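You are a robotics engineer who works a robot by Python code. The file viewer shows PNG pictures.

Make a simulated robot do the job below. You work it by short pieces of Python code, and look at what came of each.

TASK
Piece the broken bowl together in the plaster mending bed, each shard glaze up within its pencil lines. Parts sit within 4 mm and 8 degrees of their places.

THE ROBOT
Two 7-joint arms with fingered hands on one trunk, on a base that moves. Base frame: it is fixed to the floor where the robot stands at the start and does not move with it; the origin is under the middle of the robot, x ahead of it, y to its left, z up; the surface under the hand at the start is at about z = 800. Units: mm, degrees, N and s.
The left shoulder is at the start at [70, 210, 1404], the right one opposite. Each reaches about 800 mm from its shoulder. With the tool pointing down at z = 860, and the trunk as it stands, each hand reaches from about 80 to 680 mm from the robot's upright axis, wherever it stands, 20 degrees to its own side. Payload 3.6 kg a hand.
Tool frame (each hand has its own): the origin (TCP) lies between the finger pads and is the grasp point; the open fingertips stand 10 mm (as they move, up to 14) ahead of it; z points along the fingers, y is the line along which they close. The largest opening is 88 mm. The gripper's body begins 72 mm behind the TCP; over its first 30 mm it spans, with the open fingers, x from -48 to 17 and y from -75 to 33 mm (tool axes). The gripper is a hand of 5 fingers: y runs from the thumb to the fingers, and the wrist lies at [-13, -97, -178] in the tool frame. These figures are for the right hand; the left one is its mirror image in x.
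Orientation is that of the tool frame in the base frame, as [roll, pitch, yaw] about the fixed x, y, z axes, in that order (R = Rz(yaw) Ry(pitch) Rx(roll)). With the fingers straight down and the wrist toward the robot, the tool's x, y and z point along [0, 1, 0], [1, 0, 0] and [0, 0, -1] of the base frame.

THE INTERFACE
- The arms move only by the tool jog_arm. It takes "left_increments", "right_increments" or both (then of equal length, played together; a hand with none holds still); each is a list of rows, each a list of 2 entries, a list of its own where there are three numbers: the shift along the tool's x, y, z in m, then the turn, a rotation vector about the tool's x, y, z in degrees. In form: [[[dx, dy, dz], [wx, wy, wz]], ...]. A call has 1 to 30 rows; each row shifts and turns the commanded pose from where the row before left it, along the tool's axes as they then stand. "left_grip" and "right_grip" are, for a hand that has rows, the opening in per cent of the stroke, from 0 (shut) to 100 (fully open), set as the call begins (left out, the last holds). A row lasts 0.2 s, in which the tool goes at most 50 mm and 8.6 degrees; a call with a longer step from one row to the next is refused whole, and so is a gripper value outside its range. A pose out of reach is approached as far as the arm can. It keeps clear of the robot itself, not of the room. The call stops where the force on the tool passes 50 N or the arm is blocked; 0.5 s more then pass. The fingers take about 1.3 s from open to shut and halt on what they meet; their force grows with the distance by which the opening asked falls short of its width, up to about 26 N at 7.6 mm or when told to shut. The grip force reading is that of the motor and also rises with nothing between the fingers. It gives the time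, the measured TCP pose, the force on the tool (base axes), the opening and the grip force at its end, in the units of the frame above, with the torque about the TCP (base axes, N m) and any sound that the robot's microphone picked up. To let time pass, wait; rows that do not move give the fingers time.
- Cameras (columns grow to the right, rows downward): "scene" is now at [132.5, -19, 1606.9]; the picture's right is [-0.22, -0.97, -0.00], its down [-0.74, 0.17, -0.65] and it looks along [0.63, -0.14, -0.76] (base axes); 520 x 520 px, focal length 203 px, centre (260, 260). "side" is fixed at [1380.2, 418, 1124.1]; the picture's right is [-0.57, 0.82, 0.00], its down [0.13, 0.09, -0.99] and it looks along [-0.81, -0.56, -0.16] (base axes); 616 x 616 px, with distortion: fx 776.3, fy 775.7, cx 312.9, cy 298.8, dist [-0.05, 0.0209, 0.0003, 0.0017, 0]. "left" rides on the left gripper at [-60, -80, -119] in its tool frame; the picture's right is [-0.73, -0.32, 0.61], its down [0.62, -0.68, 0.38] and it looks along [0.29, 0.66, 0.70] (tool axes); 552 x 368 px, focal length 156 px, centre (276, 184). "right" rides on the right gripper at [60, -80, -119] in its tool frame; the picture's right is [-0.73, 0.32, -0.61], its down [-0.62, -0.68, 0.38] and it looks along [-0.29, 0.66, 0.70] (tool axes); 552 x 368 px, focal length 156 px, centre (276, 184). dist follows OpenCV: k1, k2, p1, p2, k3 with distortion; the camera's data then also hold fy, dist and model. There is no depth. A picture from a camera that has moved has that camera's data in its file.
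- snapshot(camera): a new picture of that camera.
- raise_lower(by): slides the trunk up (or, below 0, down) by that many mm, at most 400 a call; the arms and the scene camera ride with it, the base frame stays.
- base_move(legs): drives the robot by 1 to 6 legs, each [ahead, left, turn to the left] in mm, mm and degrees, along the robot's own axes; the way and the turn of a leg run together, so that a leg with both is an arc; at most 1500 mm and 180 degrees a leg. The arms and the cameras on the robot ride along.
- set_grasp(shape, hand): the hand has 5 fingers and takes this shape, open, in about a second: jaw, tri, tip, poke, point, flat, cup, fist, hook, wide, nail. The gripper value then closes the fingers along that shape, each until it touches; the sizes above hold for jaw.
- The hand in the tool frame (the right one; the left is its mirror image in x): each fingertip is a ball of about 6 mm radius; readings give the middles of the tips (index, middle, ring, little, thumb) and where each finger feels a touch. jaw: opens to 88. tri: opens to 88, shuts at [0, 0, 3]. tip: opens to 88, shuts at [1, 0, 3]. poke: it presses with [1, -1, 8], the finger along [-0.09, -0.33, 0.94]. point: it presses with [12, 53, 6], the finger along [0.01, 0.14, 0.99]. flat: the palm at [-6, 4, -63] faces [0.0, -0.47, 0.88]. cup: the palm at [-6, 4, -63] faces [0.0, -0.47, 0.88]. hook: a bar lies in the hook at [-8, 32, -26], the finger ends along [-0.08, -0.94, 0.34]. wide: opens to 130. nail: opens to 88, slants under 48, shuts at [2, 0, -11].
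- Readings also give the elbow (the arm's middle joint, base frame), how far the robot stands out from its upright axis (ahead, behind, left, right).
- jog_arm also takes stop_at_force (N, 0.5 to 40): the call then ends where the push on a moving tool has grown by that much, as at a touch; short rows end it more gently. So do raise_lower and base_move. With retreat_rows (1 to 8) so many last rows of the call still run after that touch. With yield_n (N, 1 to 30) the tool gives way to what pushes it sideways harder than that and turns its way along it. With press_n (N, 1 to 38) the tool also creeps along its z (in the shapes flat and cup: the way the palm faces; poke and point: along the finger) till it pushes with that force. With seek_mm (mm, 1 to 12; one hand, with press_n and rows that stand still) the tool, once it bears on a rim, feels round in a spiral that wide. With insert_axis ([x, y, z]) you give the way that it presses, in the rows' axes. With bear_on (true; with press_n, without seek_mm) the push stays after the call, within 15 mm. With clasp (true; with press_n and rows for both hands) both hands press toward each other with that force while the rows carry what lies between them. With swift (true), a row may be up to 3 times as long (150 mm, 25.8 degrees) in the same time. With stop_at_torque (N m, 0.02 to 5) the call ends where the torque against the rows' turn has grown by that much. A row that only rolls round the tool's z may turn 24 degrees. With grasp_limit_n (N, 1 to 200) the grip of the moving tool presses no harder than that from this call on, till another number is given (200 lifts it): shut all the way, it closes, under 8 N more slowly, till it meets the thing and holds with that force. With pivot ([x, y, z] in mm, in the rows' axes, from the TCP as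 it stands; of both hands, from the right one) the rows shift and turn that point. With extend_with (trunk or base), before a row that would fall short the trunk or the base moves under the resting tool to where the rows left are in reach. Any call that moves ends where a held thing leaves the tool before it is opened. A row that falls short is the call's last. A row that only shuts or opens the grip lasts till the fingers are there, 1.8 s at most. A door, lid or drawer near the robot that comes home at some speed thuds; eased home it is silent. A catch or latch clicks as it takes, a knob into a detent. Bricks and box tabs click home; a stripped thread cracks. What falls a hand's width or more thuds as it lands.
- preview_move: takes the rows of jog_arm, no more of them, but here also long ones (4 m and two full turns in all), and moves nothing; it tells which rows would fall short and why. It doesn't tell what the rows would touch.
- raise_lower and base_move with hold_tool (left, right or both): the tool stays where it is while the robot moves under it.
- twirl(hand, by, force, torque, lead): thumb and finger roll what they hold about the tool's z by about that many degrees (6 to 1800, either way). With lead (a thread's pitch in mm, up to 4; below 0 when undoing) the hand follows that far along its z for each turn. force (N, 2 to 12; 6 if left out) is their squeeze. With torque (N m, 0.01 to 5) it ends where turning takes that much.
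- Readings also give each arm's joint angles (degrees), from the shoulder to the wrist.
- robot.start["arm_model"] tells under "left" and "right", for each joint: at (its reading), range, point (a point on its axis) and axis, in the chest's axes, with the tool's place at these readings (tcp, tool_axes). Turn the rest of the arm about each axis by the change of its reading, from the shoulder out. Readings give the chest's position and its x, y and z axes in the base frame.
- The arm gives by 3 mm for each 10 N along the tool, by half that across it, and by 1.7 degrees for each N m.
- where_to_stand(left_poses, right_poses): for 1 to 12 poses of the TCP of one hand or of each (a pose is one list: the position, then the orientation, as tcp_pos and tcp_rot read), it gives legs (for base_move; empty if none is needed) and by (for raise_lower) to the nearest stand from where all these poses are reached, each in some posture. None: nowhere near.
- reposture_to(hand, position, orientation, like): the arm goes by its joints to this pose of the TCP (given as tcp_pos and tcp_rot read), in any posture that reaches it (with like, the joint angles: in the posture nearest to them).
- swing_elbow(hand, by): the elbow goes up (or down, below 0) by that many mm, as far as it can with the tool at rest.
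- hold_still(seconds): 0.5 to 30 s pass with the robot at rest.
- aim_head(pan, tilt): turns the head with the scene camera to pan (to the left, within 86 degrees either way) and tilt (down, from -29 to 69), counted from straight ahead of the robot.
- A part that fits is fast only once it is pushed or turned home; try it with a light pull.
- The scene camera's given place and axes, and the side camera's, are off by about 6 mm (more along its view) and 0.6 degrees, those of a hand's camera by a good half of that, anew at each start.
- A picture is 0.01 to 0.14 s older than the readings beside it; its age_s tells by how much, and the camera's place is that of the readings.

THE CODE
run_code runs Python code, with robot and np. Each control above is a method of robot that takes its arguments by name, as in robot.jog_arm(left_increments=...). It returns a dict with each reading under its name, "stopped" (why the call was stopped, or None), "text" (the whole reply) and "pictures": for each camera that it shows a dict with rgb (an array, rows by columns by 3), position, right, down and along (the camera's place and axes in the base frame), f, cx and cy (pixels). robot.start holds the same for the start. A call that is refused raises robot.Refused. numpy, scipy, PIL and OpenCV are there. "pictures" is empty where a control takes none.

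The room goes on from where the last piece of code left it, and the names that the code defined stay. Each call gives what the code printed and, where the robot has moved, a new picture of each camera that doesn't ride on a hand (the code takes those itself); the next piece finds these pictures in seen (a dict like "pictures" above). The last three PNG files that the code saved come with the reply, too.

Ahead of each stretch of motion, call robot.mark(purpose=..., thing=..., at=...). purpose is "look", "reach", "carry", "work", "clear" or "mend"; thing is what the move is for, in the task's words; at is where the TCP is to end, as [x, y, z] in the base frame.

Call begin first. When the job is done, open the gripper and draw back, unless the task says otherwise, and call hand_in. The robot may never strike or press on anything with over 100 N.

Request:
begin()

```text
The code runs in /workdir/runs/start0.
time: 0.0
left_tcp_pos: [541.3, 149.3, 943.7]
left_tcp_rot: [-180.0, 0.1, 90.0]
left_contact_force: [0.0, 0.0, 0.0]
left_wrist_torque: [-0.01, -0.03, -0.01]
left_gripper_width: 87.5
left_finger_force: 0.0
left_shape: jaw
left_fingertips: [[-4.5, 48.9, 2.5], [9.3, 49.6, 2.2], [23.4, 50.0, 0.6], [36.5, 48.0, -15.3], [0.2, -49.9, 0.6]]
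left_joint angles: [15.8, 16.1, -28.0, 88.2, 3.8, -62.0, 30.1]
left_elbow: [175.4, 281.7, 1124.8]
right_tcp_pos: [486.8, -292.4, 1006.1]
right_tcp_rot: [-179.9, 0.0, 90.0]
right_contact_force: [-0.4, 0.6, -0.3]
right_wrist_torque: [0.02, 0.01, -0.02]
right_gripper_width: 87.7
right_finger_force: 0.0
right_shape: jaw
right_fingertips: [[5.0, 48.7, 1.9], [-9.3, 50.4, 2.8], [-22.8, 49.6, 0.5], [-36.6, 47.7, -16.0], [0.9, -50.0, 0.5]]
right_joint angles: [3.2, 38.8, -13.7, 108.3, 24.4, -64.7, 24.3]
right_elbow: [112.2, -397.0, 1163.9]
trunk travel left (down, up): [-940.0, 0.0]
robot x, y, heading: [-2.1, 0.3, 0.3]
stands out: [606.0, 267.0, 353.0, 473.0]
chest position: [3.4, -1.0, 1404.9]
chest axes: [[1.0, 0.0, -0.0021], [0.0, 1.0, 0.0006], [0.0021, -0.0006, 1.0]]
head pan, tilt: [-12.9, 49.5]
at 0 s; pictures: scene, side
```

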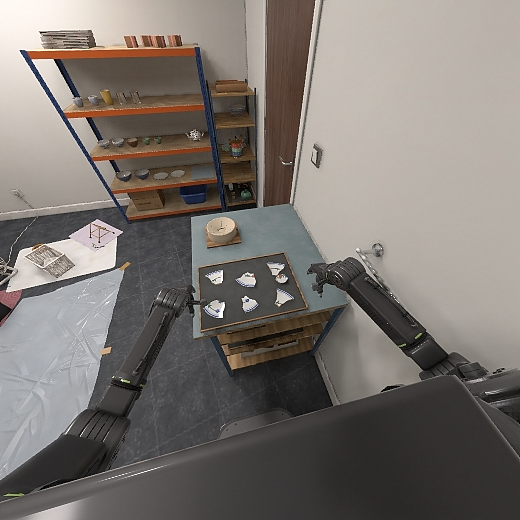

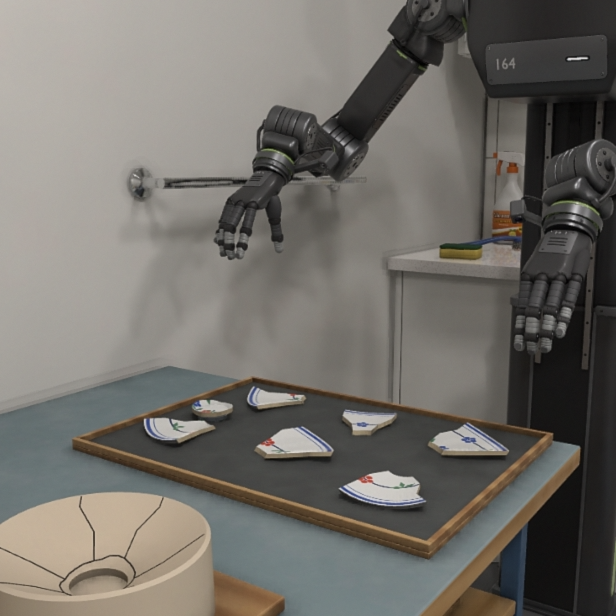

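```python
import numpy as np, cv2, pickle
from PIL import Image
print(robot.start.keys())
P={}
for c in ['scene','side','left','right']:
    r=robot.snapshot(camera=c)
    p=r['pictures'][c]; P[c]=p
    print(c,{k:(v if k!='rgb' else v.shape) for k,v in p.items()})
def up(im,box,s,name):
    x0,y0,x1,y1=box
    o=cv2.resize(np.ascontiguousarray(im[y0:y1,x0:x1]),None,fx=s,fy=s,interpolation=cv2.INTER_CUBIC)
    Image.fromarray(o).save(name)
up(P['scene']['rgb'],(180,195,360,345),6,'a.png')
up(P['side']['rgb'],(0,350,616,616),2.5,'b.png')
Image.fromarray(cv2.resize(np.vstack([P['left']['rgb'],P['right']['rgb']]),None,fx=2,fy=2,interpolation=cv2.INTER_CUBIC)).save('c.png')
print(robot.start['arm_model'])
```

```text
dict_keys(['stopped', 'text', 'time', 'left_tcp_pos', 'left_tcp_rot', 'left_contact_force', 'left_wrist_torque', 'left_gripper_width', 'left_finger_force', 'left_shape', 'left_fingertips', 'left_joint angles', 'left_elbow', 'right_tcp_pos', 'right_tcp_rot', 'right_contact_force', 'right_wrist_torque', 'right_gripper_width', 'right_finger_force', 'right_shape', 'right_fingertips', 'right_joint angles', 'right_elbow', 'trunk travel left (down, up)', 'robot x, y, heading', 'stands out', 'chest position', 'chest axes', 'head pan, tilt', 'pictures', 'arm_model'])
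scene {'position': array([ 132.5,  -19. , 1606.9]), 'right': array([-2.225e-01, -9.749e-01, -1.000e-04]), 'down': array([-0.7432,  0.1697, -0.6472]), 'along': array([ 0.631 , -0.1439, -0.7623]), 'f': 203.2, 'cx': 260.0, 'cy': 260.0, 'age_s': 0.034, 'rgb': (520, 520, 3)}
side {'position': array([1380.2,  418. , 1124.1]), 'right': array([-0.5707,  0.8212,  0.    ]), 'down': array([ 0.1345,  0.0935, -0.9865]), 'along': array([-0.8101, -0.563 , -0.1638]), 'f': 776.3, 'cx': 312.9, 'cy': 298.8, 'fy': 775.7, 'dist': array([-0.05  ,  0.0209,  0.0003,  0.0017,  0.    ]), 'model': 'radial', 'age_s': 0.101, 'rgb': (616, 616, 3)}
left {'position': array([ 460.6,   88.4, 1062.8]), 'right': array([-0.3225, -0.725 , -0.6086]), 'down': array([-0.6813,  0.6242, -0.3826]), 'along': array([ 0.6572,  0.2912, -0.6952]), 'f': 156.1, 'cx': 276.0, 'cy': 184.0, 'age_s': 0.038, 'rgb': (368, 552, 3)}
right {'position': array([ 408.4, -233.3, 1125.9]), 'right': array([ 0.3227, -0.7259,  0.6073]), 'down': array([-0.6823, -0.6232, -0.3822]), 'along': array([ 0.6559, -0.291 , -0.6965]), 'f': 156.1, 'cx': 276.0, 'cy': 184.0, 'age_s': 0.022, 'rgb': (368, 552, 3)}
{'left': {'at': [15.83, 16.14, -28.02, 88.22, 3.81, -62.03, 30.06], 'range': [[-66.0, 170.0], [-23.0, 147.0], [-147.0, 147.0], [2.0, 144.0], [-164.0, 164.0], [-81.0, 81.0], [-172.0, 172.0]], 'point': [[67.1, 143.2, 0.2], [67.1, 211.1, 0.2], [91.3, 236.7, -84.9], [173.8, 283.1, -279.8], [263.8, 250.4, -298.5], [440.6, 162.8, -281.0], [473.8, 162.8, -324.8]], 'axis': [[0.0, -1.0, 0.0006], [0.9615, 0.0002, 0.2748], [-0.2639, -0.2775, 0.9238], [-0.3842, -0.8482, -0.3646], [-0.8925, 0.4423, -0.0886], [-0.399, -0.8657, -0.3022], [-0.6044, 0.0004, 0.7967]], 'slides': [False, False, False, False, False, False, False], 'tcp': [538.0, 150.1, -458.5], 'tool_axes':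 [[0.0, 1.0, -0.0006], [1.0, 0.0, 0.0032], [0.0032, -0.0006, -1.0]]}, 'right': {'at': [3.17, 38.83, -13.66, 108.33, 24.45, -64.69, 24.3], 'range': [[-66.0, 170.0], [-23.0, 147.0], [-147.0, 147.0], [2.0, 144.0], [-164.0, 164.0], [-81.0, 81.0], [-172.0, 172.0]], 'point': [[67.1, -141.5, 0.4], [67.1, -209.4, 0.4], [71.2, -267.2, -71.1], [109.2, -396.6, -240.7], [204.7, -377.6, -248.4], [385.9, -303.9, -217.4], [419.1, -303.9, -261.2]], 'axis': [[0.0, -1.0, 0.0006], [-0.9984, 0.0, -0.0573], [0.0446, -0.6275, -0.7773], [0.2009, -0.7566, 0.6223], [0.9149, 0.372, 0.1569], [0.3278, -0.9113, 0.2491], [0.6042, -0.0005, -0.7969]], 'slides': [False, False, False, False, False, False, False], 'tcp': [483.3, -291.4, -394.9], 'tool_axes': [[0.0001, 1.0, -0.0005], [1.0, -0.0001, 0.0029], [0.0029, -0.0005, -1.0]]}}
at 0 s; pictures: a.png, b.png, c.png
```

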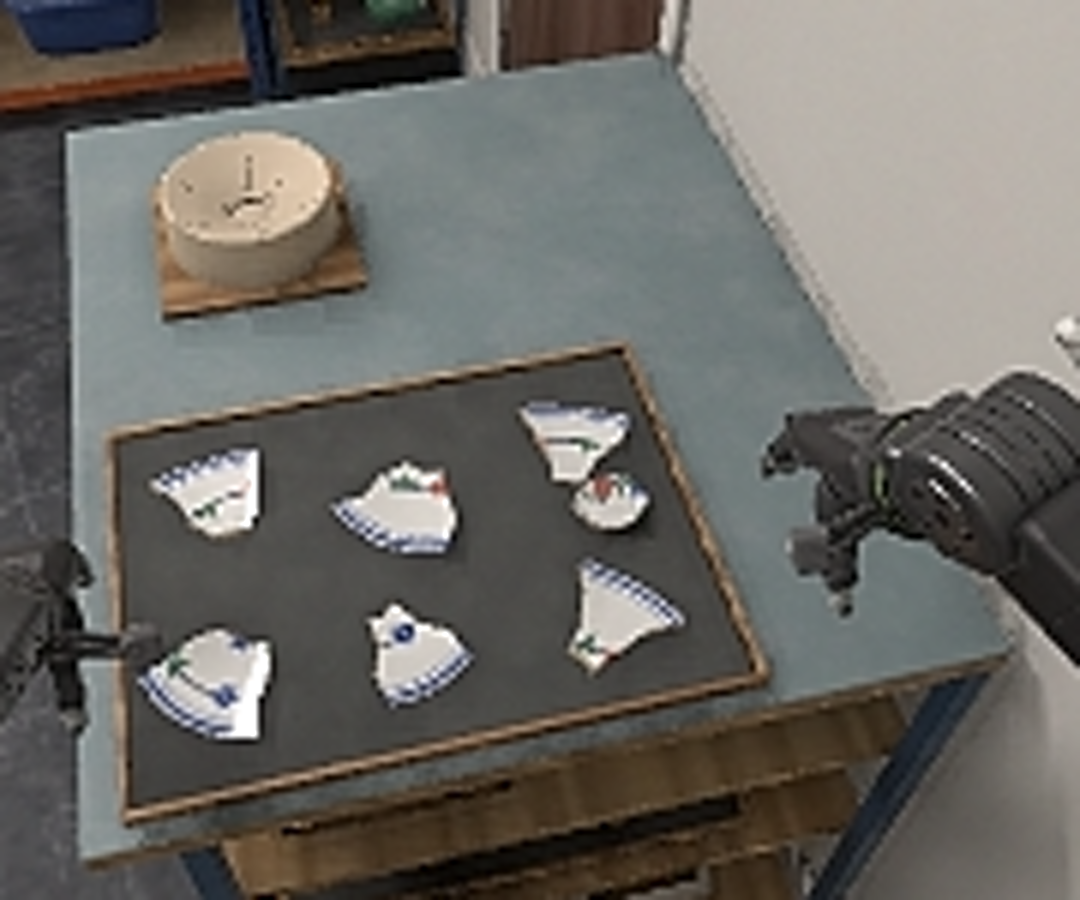

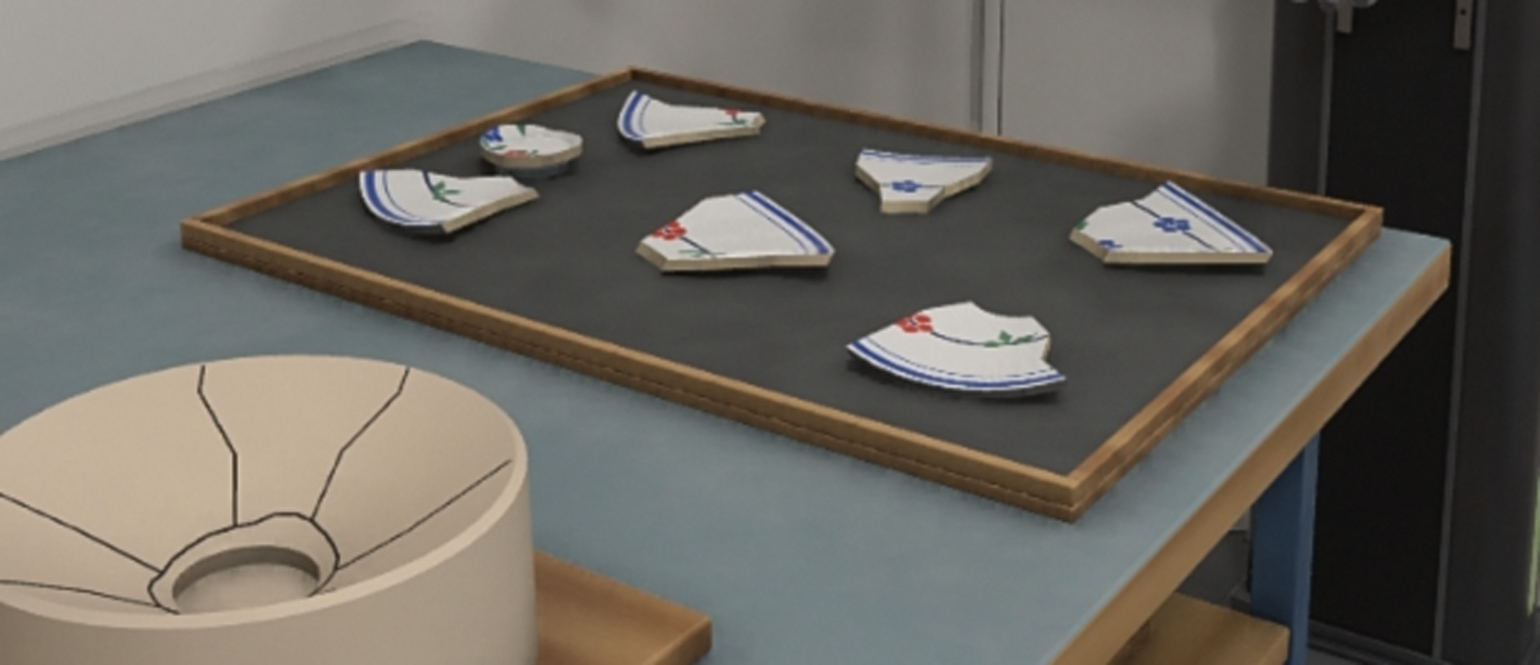

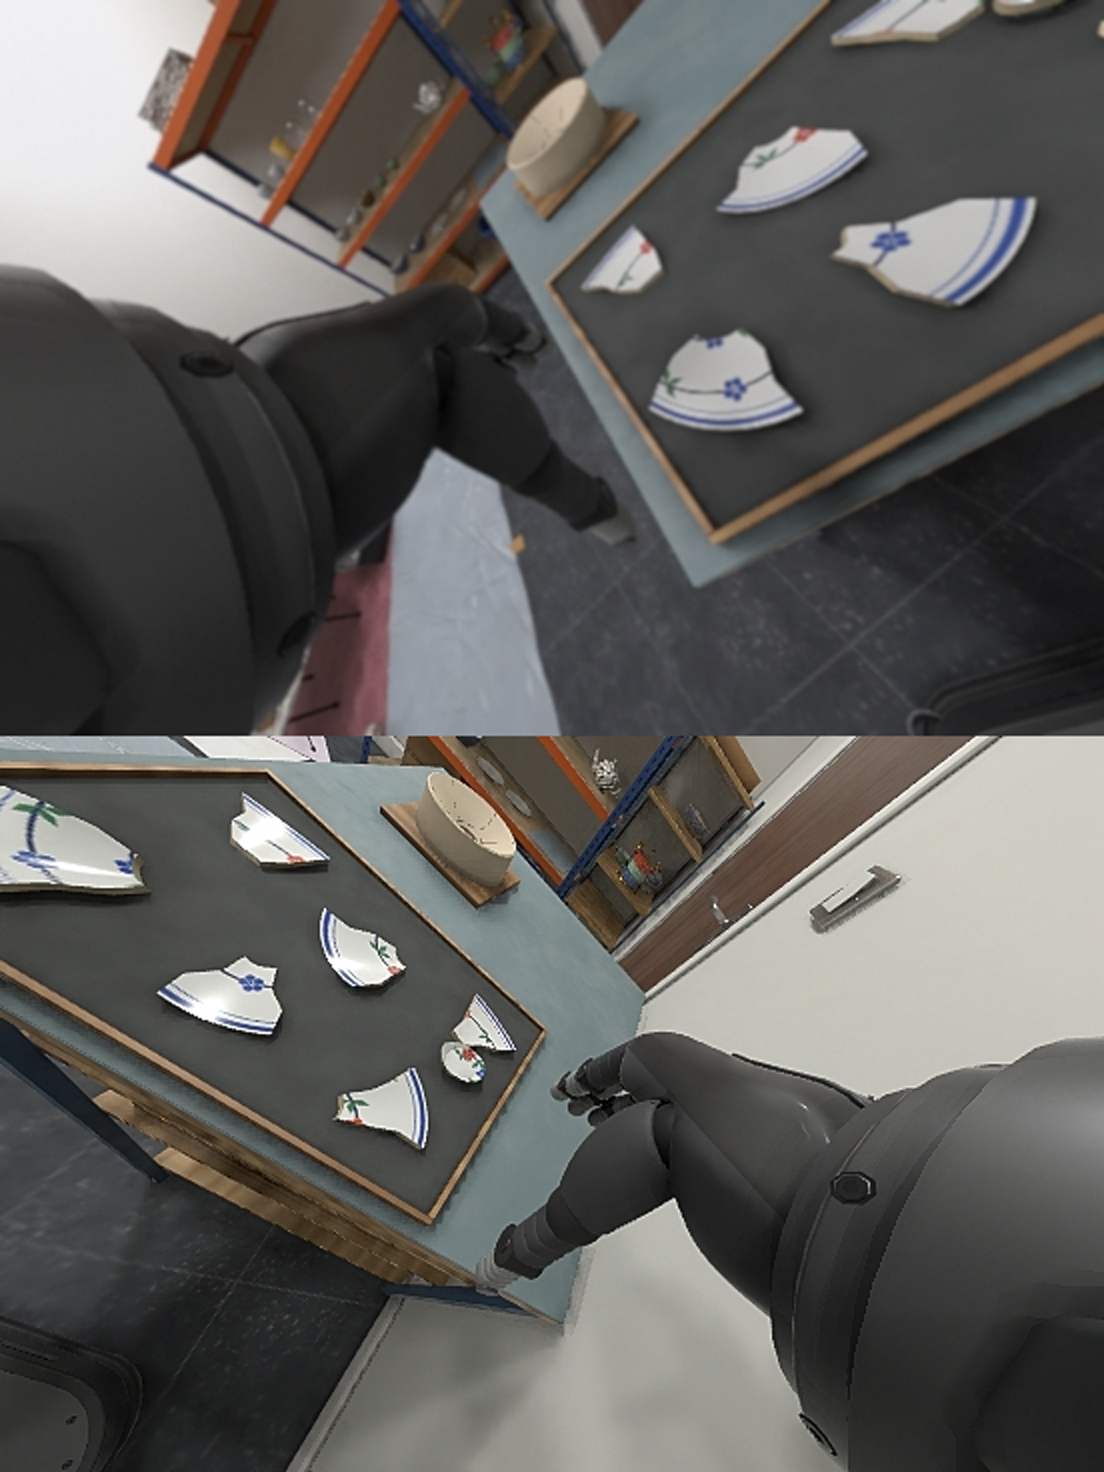

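```python
lib=r'''
import numpy as np, cv2, pickle
from PIL import Image, ImageDraw
from scipy.spatial.transform import Rotation as Rot
from scipy.optimize import least_squares
np.set_printoptions(precision=2,suppress=True,linewidth=160)
def Rc(p):
    R=np.array([p['right'],p['down'],p['along']],float)
    u,s,vt=np.linalg.svd(R); return u@vt
def proj(p,X):
    X=np.atleast_2d(np.asarray(X,float)); c=(X-p['position'])@Rc(p).T
    x=c[:,0]/c[:,2]; y=c[:,1]/c[:,2]
    if 'dist' in p:
        k1,k2,p1,p2,k3=p['dist']; r2=x*x+y*y; k=1+k1*r2+k2*r2*r2+k3*r2**3
        x,y=x*k+2*p1*x*y+p2*(r2+2*x*x), y*k+p1*(r2+2*y*y)+2*p2*x*y
    return np.c_[p['f']*x+p['cx'],p.get('fy',p['f'])*y+p['cy']]
def ray(p,uv):
    uv=np.atleast_2d(np.asarray(uv,float))
    x=(uv[:,0]-p['cx'])/p['f']; y=(uv[:,1]-p['cy'])/p.get('fy',p['f'])
    if 'dist' in p:
        k1,k2,p1,p2,k3=p['dist']; x0,y0=x.copy(),y.copy()
        for i in range(10):
            r2=x*x+y*y; k=1+k1*r2+k2*r2*r2+k3*r2**3
            x=(x0-(2*p1*x*y+p2*(r2+2*x*x)))/k; y=(y0-(p1*(r2+2*y*y)+2*p2*x*y))/k
    d=np.c_[x,y,np.ones_like(x)]@Rc(p)
    return d/np.linalg.norm(d,axis=1)[:,None]
def onz(p,uv,z):
    d=ray(p,uv); t=(z-p['position'][2])/d[:,2]
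    return p['position']+d*t[:,None]
def tri(obs):
    A=np.zeros((3,3)); b=np.zeros(3)
    for p,uv in obs:
        d=ray(p,uv)[0]; M=np.eye(3)-np.outer(d,d); A+=M; b+=M@p['position']
    X=np.linalg.solve(A,b)
    return X,[np.round(proj(p,X)[0]-np.array(uv),1) for p,uv in obs]
def crop(im,box,s,grid=10):
    x0,y0,x1,y1=box
    o=cv2.resize(np.ascontiguousarray(np.clip(im[y0:y1,x0:x1],0,255).astype(np.uint8)),None,fx=s,fy=s,interpolation=cv2.INTER_CUBIC)
    I=Image.fromarray(o); d=ImageDraw.Draw(I)
    if grid:
        for x in range((x0//grid+1)*grid,x1,grid):
            X=(x-x0)*s; d.line([X,0,X,6],fill=(255,255,0)); d.text((X-8,7),str(x),fill=(255,255,0))
        for y in range((y0//grid+1)*grid,y1,grid):
            Y=(y-y0)*s; d.line([0,Y,6,Y],fill=(255,255,0)); d.text((8,Y-5),str(y),fill=(255,255,0))
    return I
def rpy(r): return Rot.from_euler('xyz',r,degrees=True).as_matrix()
def torpy(R): return Rot.from_matrix(R).as_euler('xyz',degrees=True)
def ortho(p,x0,x1,y0,y1,z,s):
    # top view: up = +x, left = +y ; s px per mm
    xs=x1-(np.arange(int((x1-x0)*s))+.5)/s; ys=y1-(np.arange(int((y1-y0)*s))+.5)/s
    Y,X=np.meshgrid(ys,xs); Z=z(X,Y) if callable(z) else np.full_like(X,z)
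    uv=proj(p,np.c_[X.ravel(),Y.ravel(),Z.ravel()]).reshape(X.shape+(2,)).astype(np.float32)-0.5
    return np.clip(cv2.remap(p['rgb'].astype(np.float32),uv[...,0],uv[...,1],cv2.INTER_CUBIC),0,255).astype(np.uint8)
'''
open('lib.py','w').write(lib); exec(lib)
def snap(c,n=4):
    ps=[robot.snapshot(camera=c)['pictures'][c] for i in range(n)]
    p=dict(ps[-1]); p['rgb']=np.mean([q['rgb'].astype(np.float32) for q in ps],axis=0); return p
P0={c:snap(c,8) for c in ['scene','side','left','right']}
pickle.dump(P0,open('P0.pkl','wb'))
crop(P0['side']['rgb'],(0,480,300,616),5,20).save('a.png')
crop(P0['side']['rgb'],(130,375,350,475),7,10).save('b.png')
crop(P0['side']['rgb'],(325,400,525,520),7,10).save('c.png')
sc=P0['scene'];sd=P0['side'];L=P0['left'];Rr=P0['right']
def s6(x,y): return (180+x/6,195+y/6)
def s25(x,y): return (x/2.5,350+y/2.5)
for n,o in dict(
 tray_fl=[(sc,s6(107,437)),(sd,s25(1076,485)),(L,(549/2,285/2)),(Rr,(270/2,(769-736)/2))],
 tray_nl=[(sc,s6(125,820)),(sd,s25(1382,208)),(L,(716/2,540/2))],
 tray_fr=[(sc,s6(627,342)),(sd,s25(181,222)),(Rr,(547/2,(1027-736)/2))],
 tray_nr=[(sc,s6(771,677)),(sd,s25(632,67)),(Rr,(430/2,(1222-736)/2))],
 tab_nl=[(sc,s6(80,862)),(sd,s25(1450,240)),(L,(695/2,586/2))],
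 tab_nr=[(sc,s6(1008,652)),(sd,s25(422,40)),(Rr,(560/2,(1324-736)/2))],
 tab_fl=[(sc,s6(66,132)),(L,(481/2,203/2))],
 board=[(sc,s6(162,311)),(sd,s25(710,620)),(L,(546/2,212/2)),(Rr,(383/2,(803-736)/2))],
 ).items(): print(n,*tri(o))
print(onz(sc,[s6(66,132),s6(660,55)],800))
```

```text
tray_fl [814.94 146.62 812.06] [array([-0.7, -0.7]), array([-0.9, -4.4]), array([0.1, 1.3]), array([1.4, 3.3])]
tray_nl [482.06 142.75 810.33] [array([-0.3, -0.1]), array([-2.7,  0.4]), array([-0.5,  2.1])]
tray_fr [ 825.83 -305.7   810.91] [array([-1. , -1.1]), array([4.7, 1.5]), array([1.3, 2.3])]
tray_nr [ 486.83 -309.98  810.84] [array([-0.8, -0.7]), array([2.5, 1. ]), array([2.2, 2.1])]
tab_nl [466.73 174.32 795.87] [array([ 0. , -0.2]), array([-0.7,  0.4]), array([-0.1,  1.2])]
tab_nr [ 474.   -500.02  793.9 ] [array([ 0.3, -0.8]), array([3.7, 2.8]), array([1.8, 0.2])]
tab_fl [1230.68  175.4   812.14] [array([-0.4,  0. ]), array([ 0.4, -0.3])]
board [951.06  92.62 813.14] [array([-0.5, -0.7]), array([-0.5, -9.6]), array([0.1, 3.9]), array([2.6, 2.6])]
[[1247.16  176.14  800.  ]
 [1240.14 -480.75  800.  ]]
at 0 s; pictures: a.png, b.png, c.png
```

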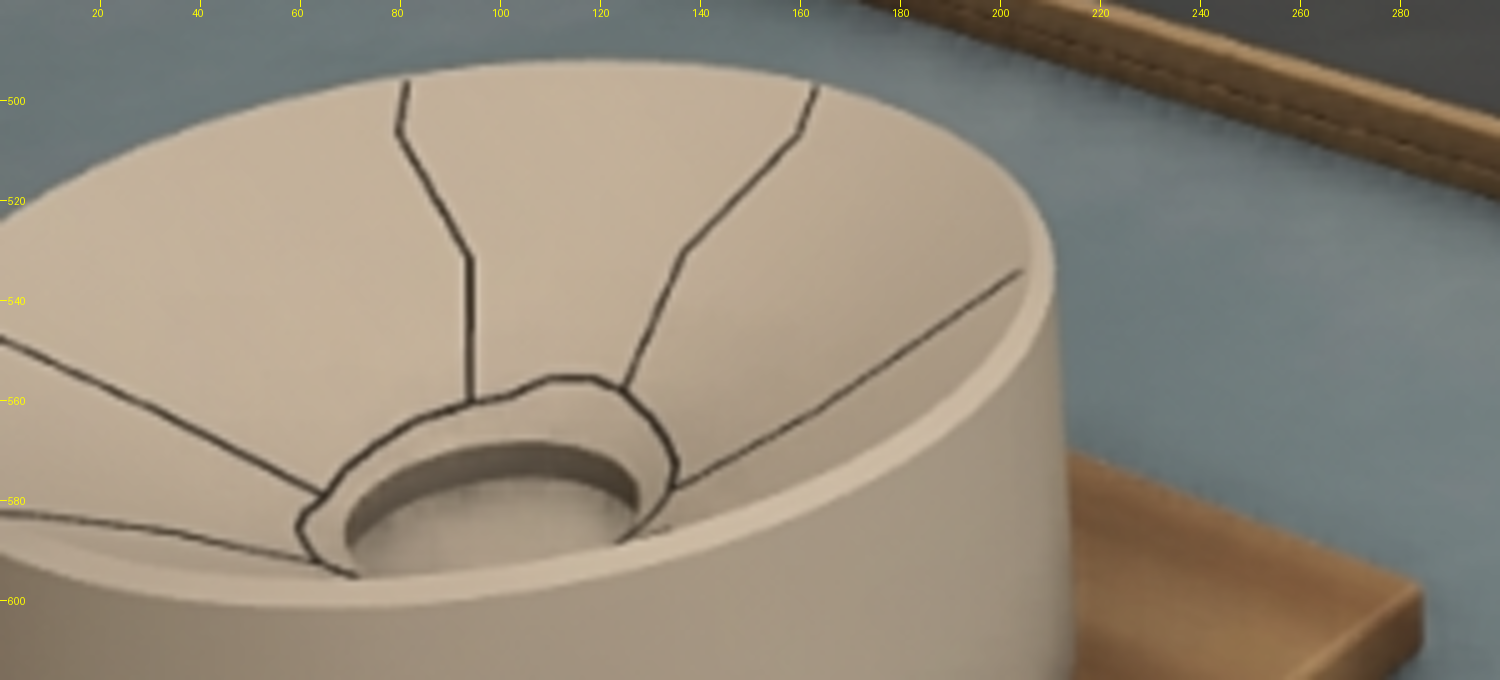

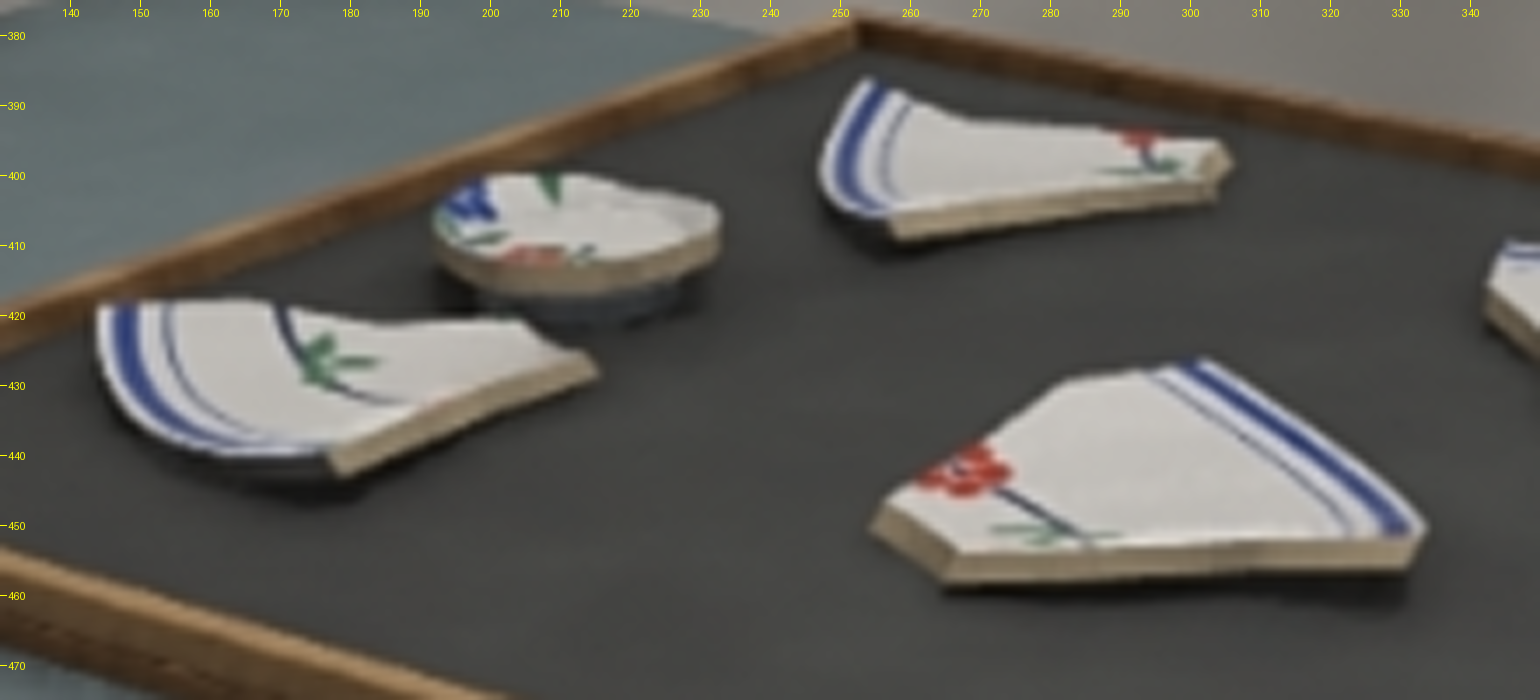

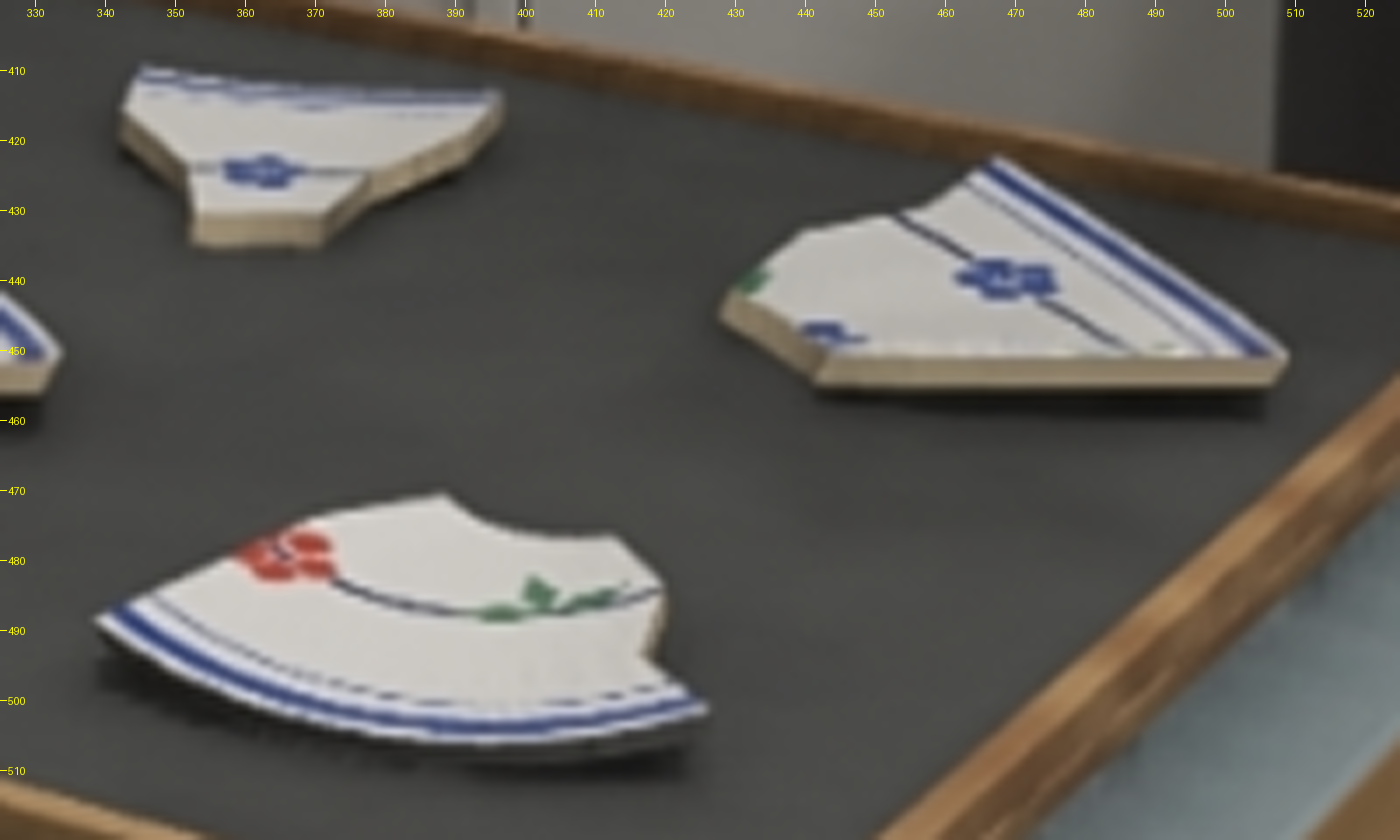

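```python
ims=[ortho(P0[c],470,840,-320,160,812,1.6) for c in ['scene','side','left','right']]
Image.fromarray(np.vstack([np.hstack(ims[:2]),np.hstack(ims[2:])])).save('a.png')
im=ortho(sc,-200,2200,-800,1800,0,0.4)
I=Image.fromarray(im); d=ImageDraw.Draw(I)
for x in range(0,2200,200): d.line([0,(2200-x)*.4,1040,(2200-x)*.4],fill=(255,255,0)); d.text((2,(2200-x)*.4),str(x))
for y in range(-800,1800,200): d.line([(1800-y)*.4,0,(1800-y)*.4,960],fill=(255,255,0)); d.text(((1800-y)*.4,2),str(y))
I.save('b.png')
crop(sc['rgb'],(0,180,380,470),3.5,20).save('c.png')
```

```text
at 0 s; pictures: a.png, b.png, c.png
```

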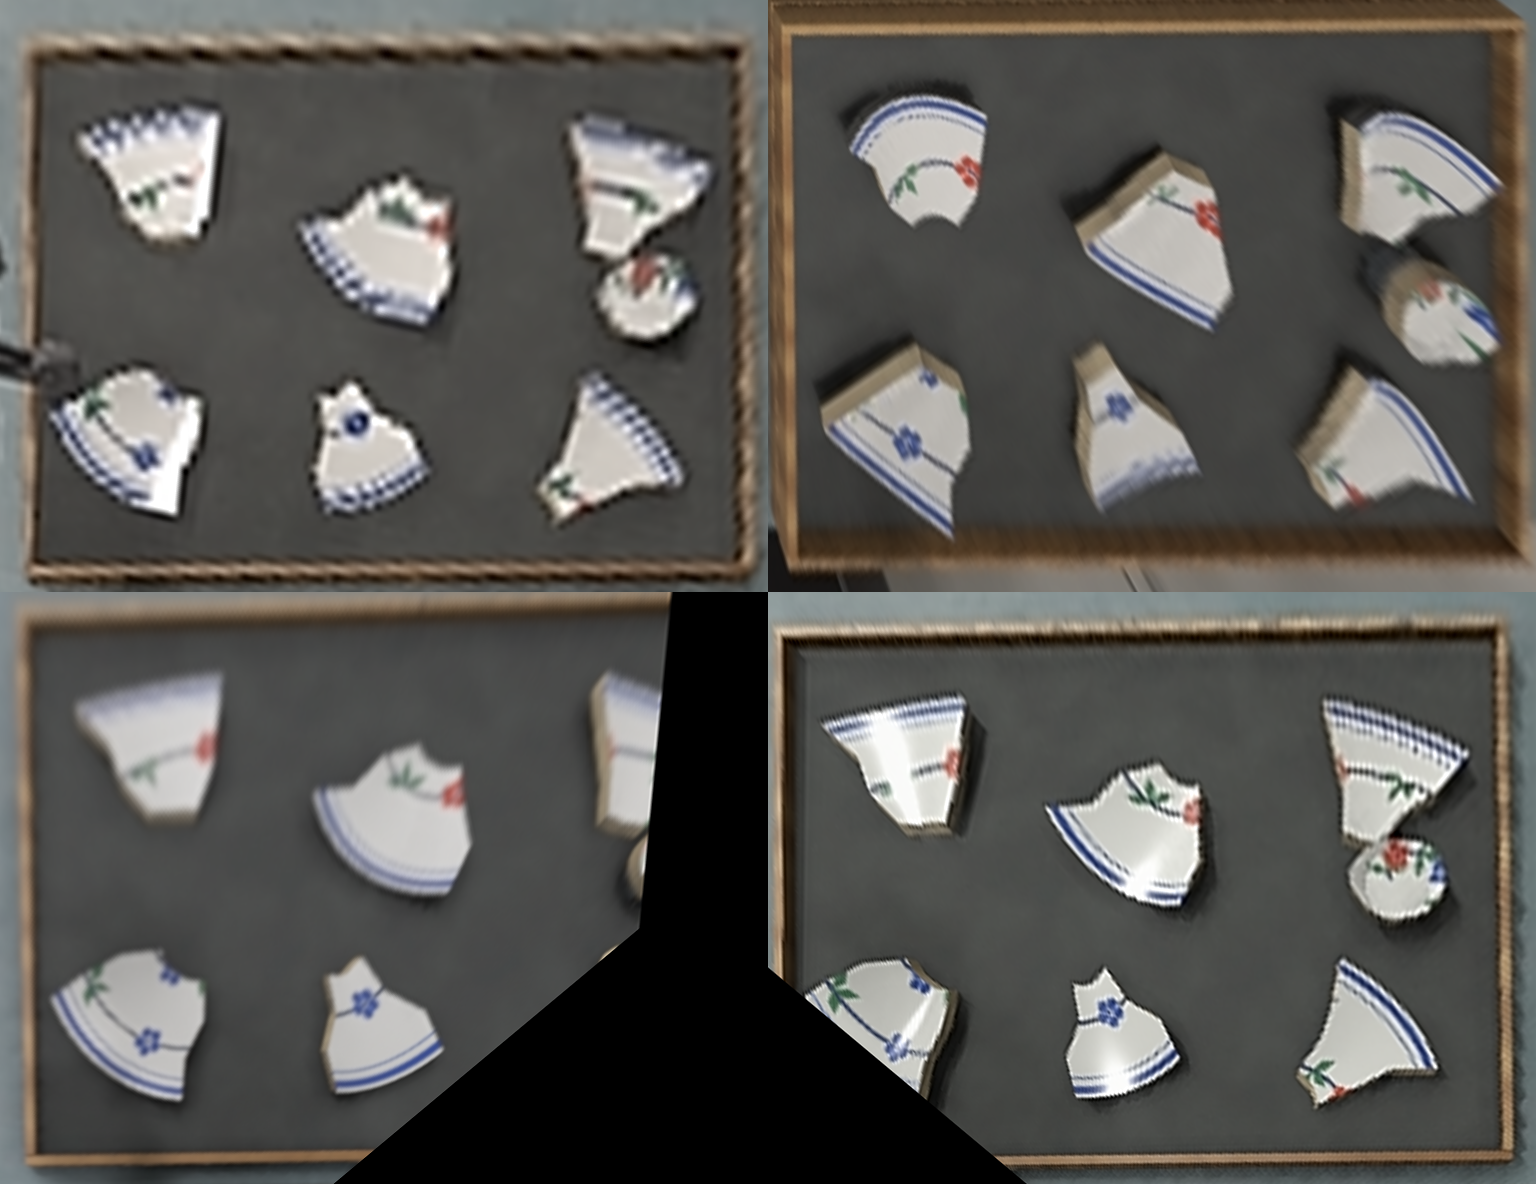

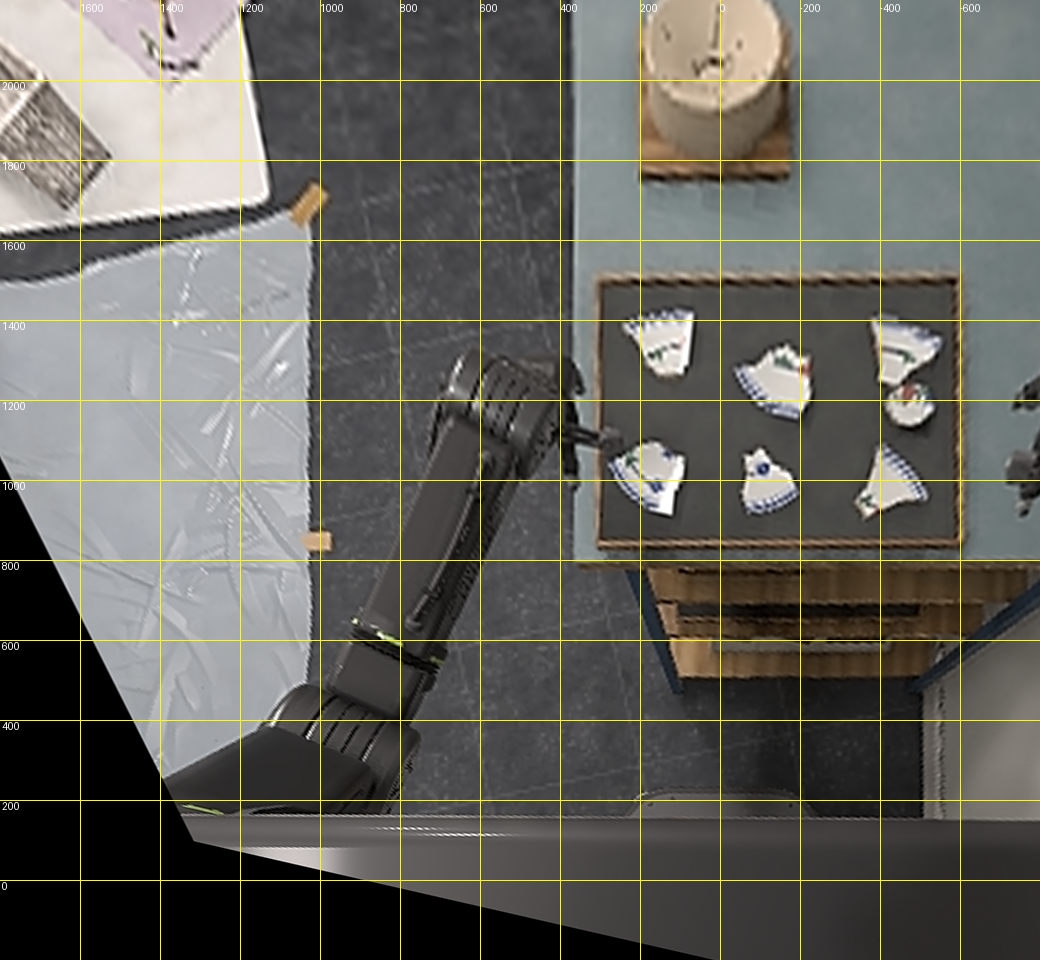

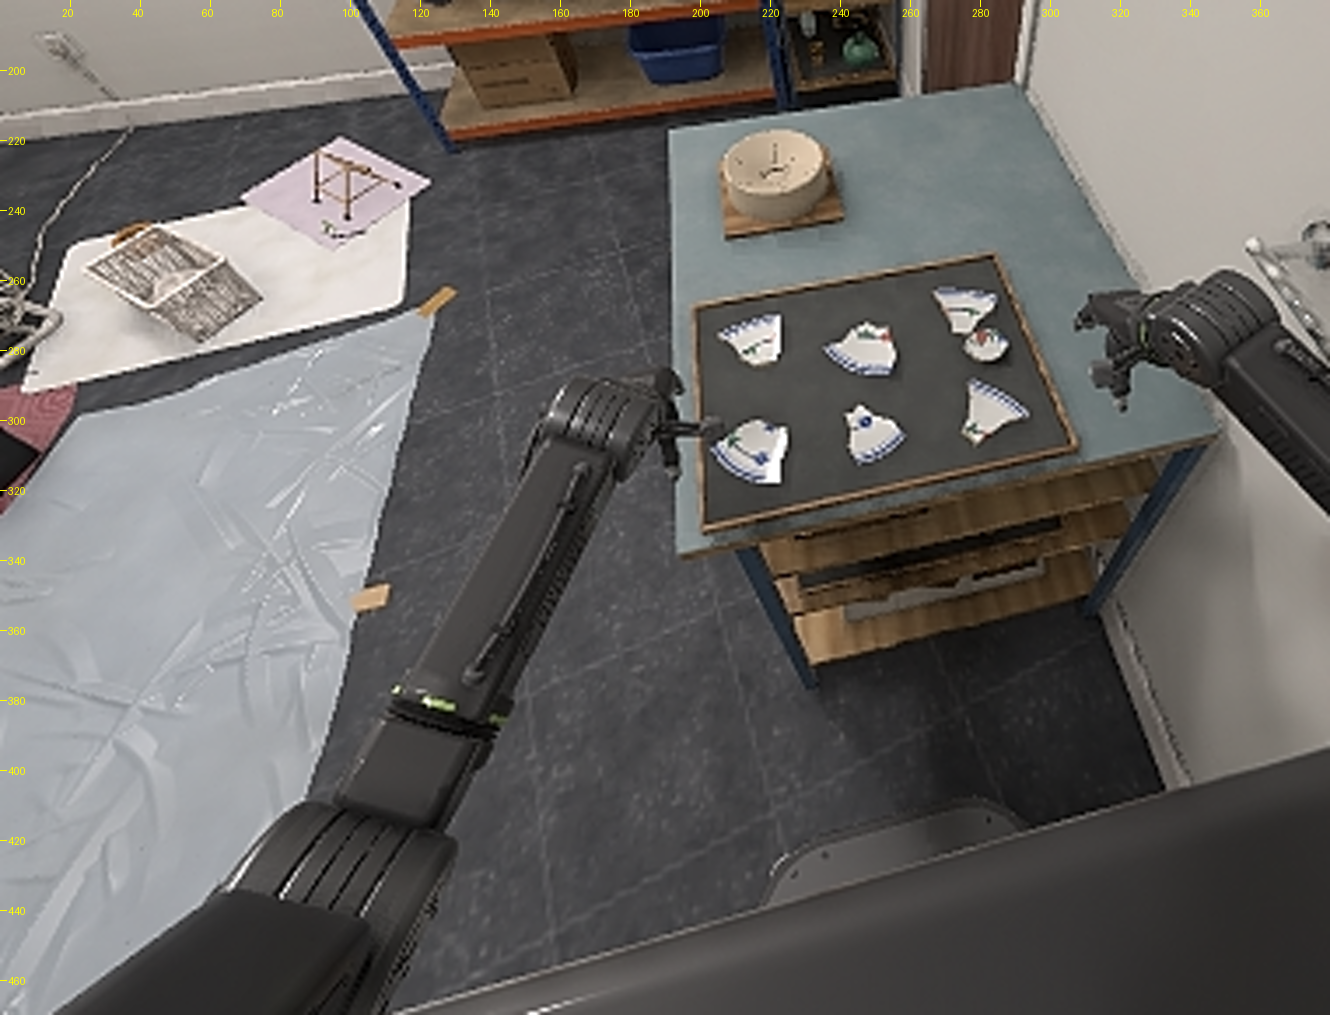

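```python
crop(sc['rgb'],(200,210,248,252),20,5).save('b.png')
g=sd['rgb'].astype(np.float32)
I=crop(np.clip((g-120)*2.8,0,255),(0,484,220,610),7,10); I.save('a.png')
A=crop(Rr['rgb'],(180,5,270,95),8,10); B=crop(L['rgb'],(240,25,330,115),8,10)
Image.fromarray(np.hstack([np.array(A),np.array(B)])).save('c.png')
```

```text
at 0 s; pictures: b.png, a.png, c.png
```

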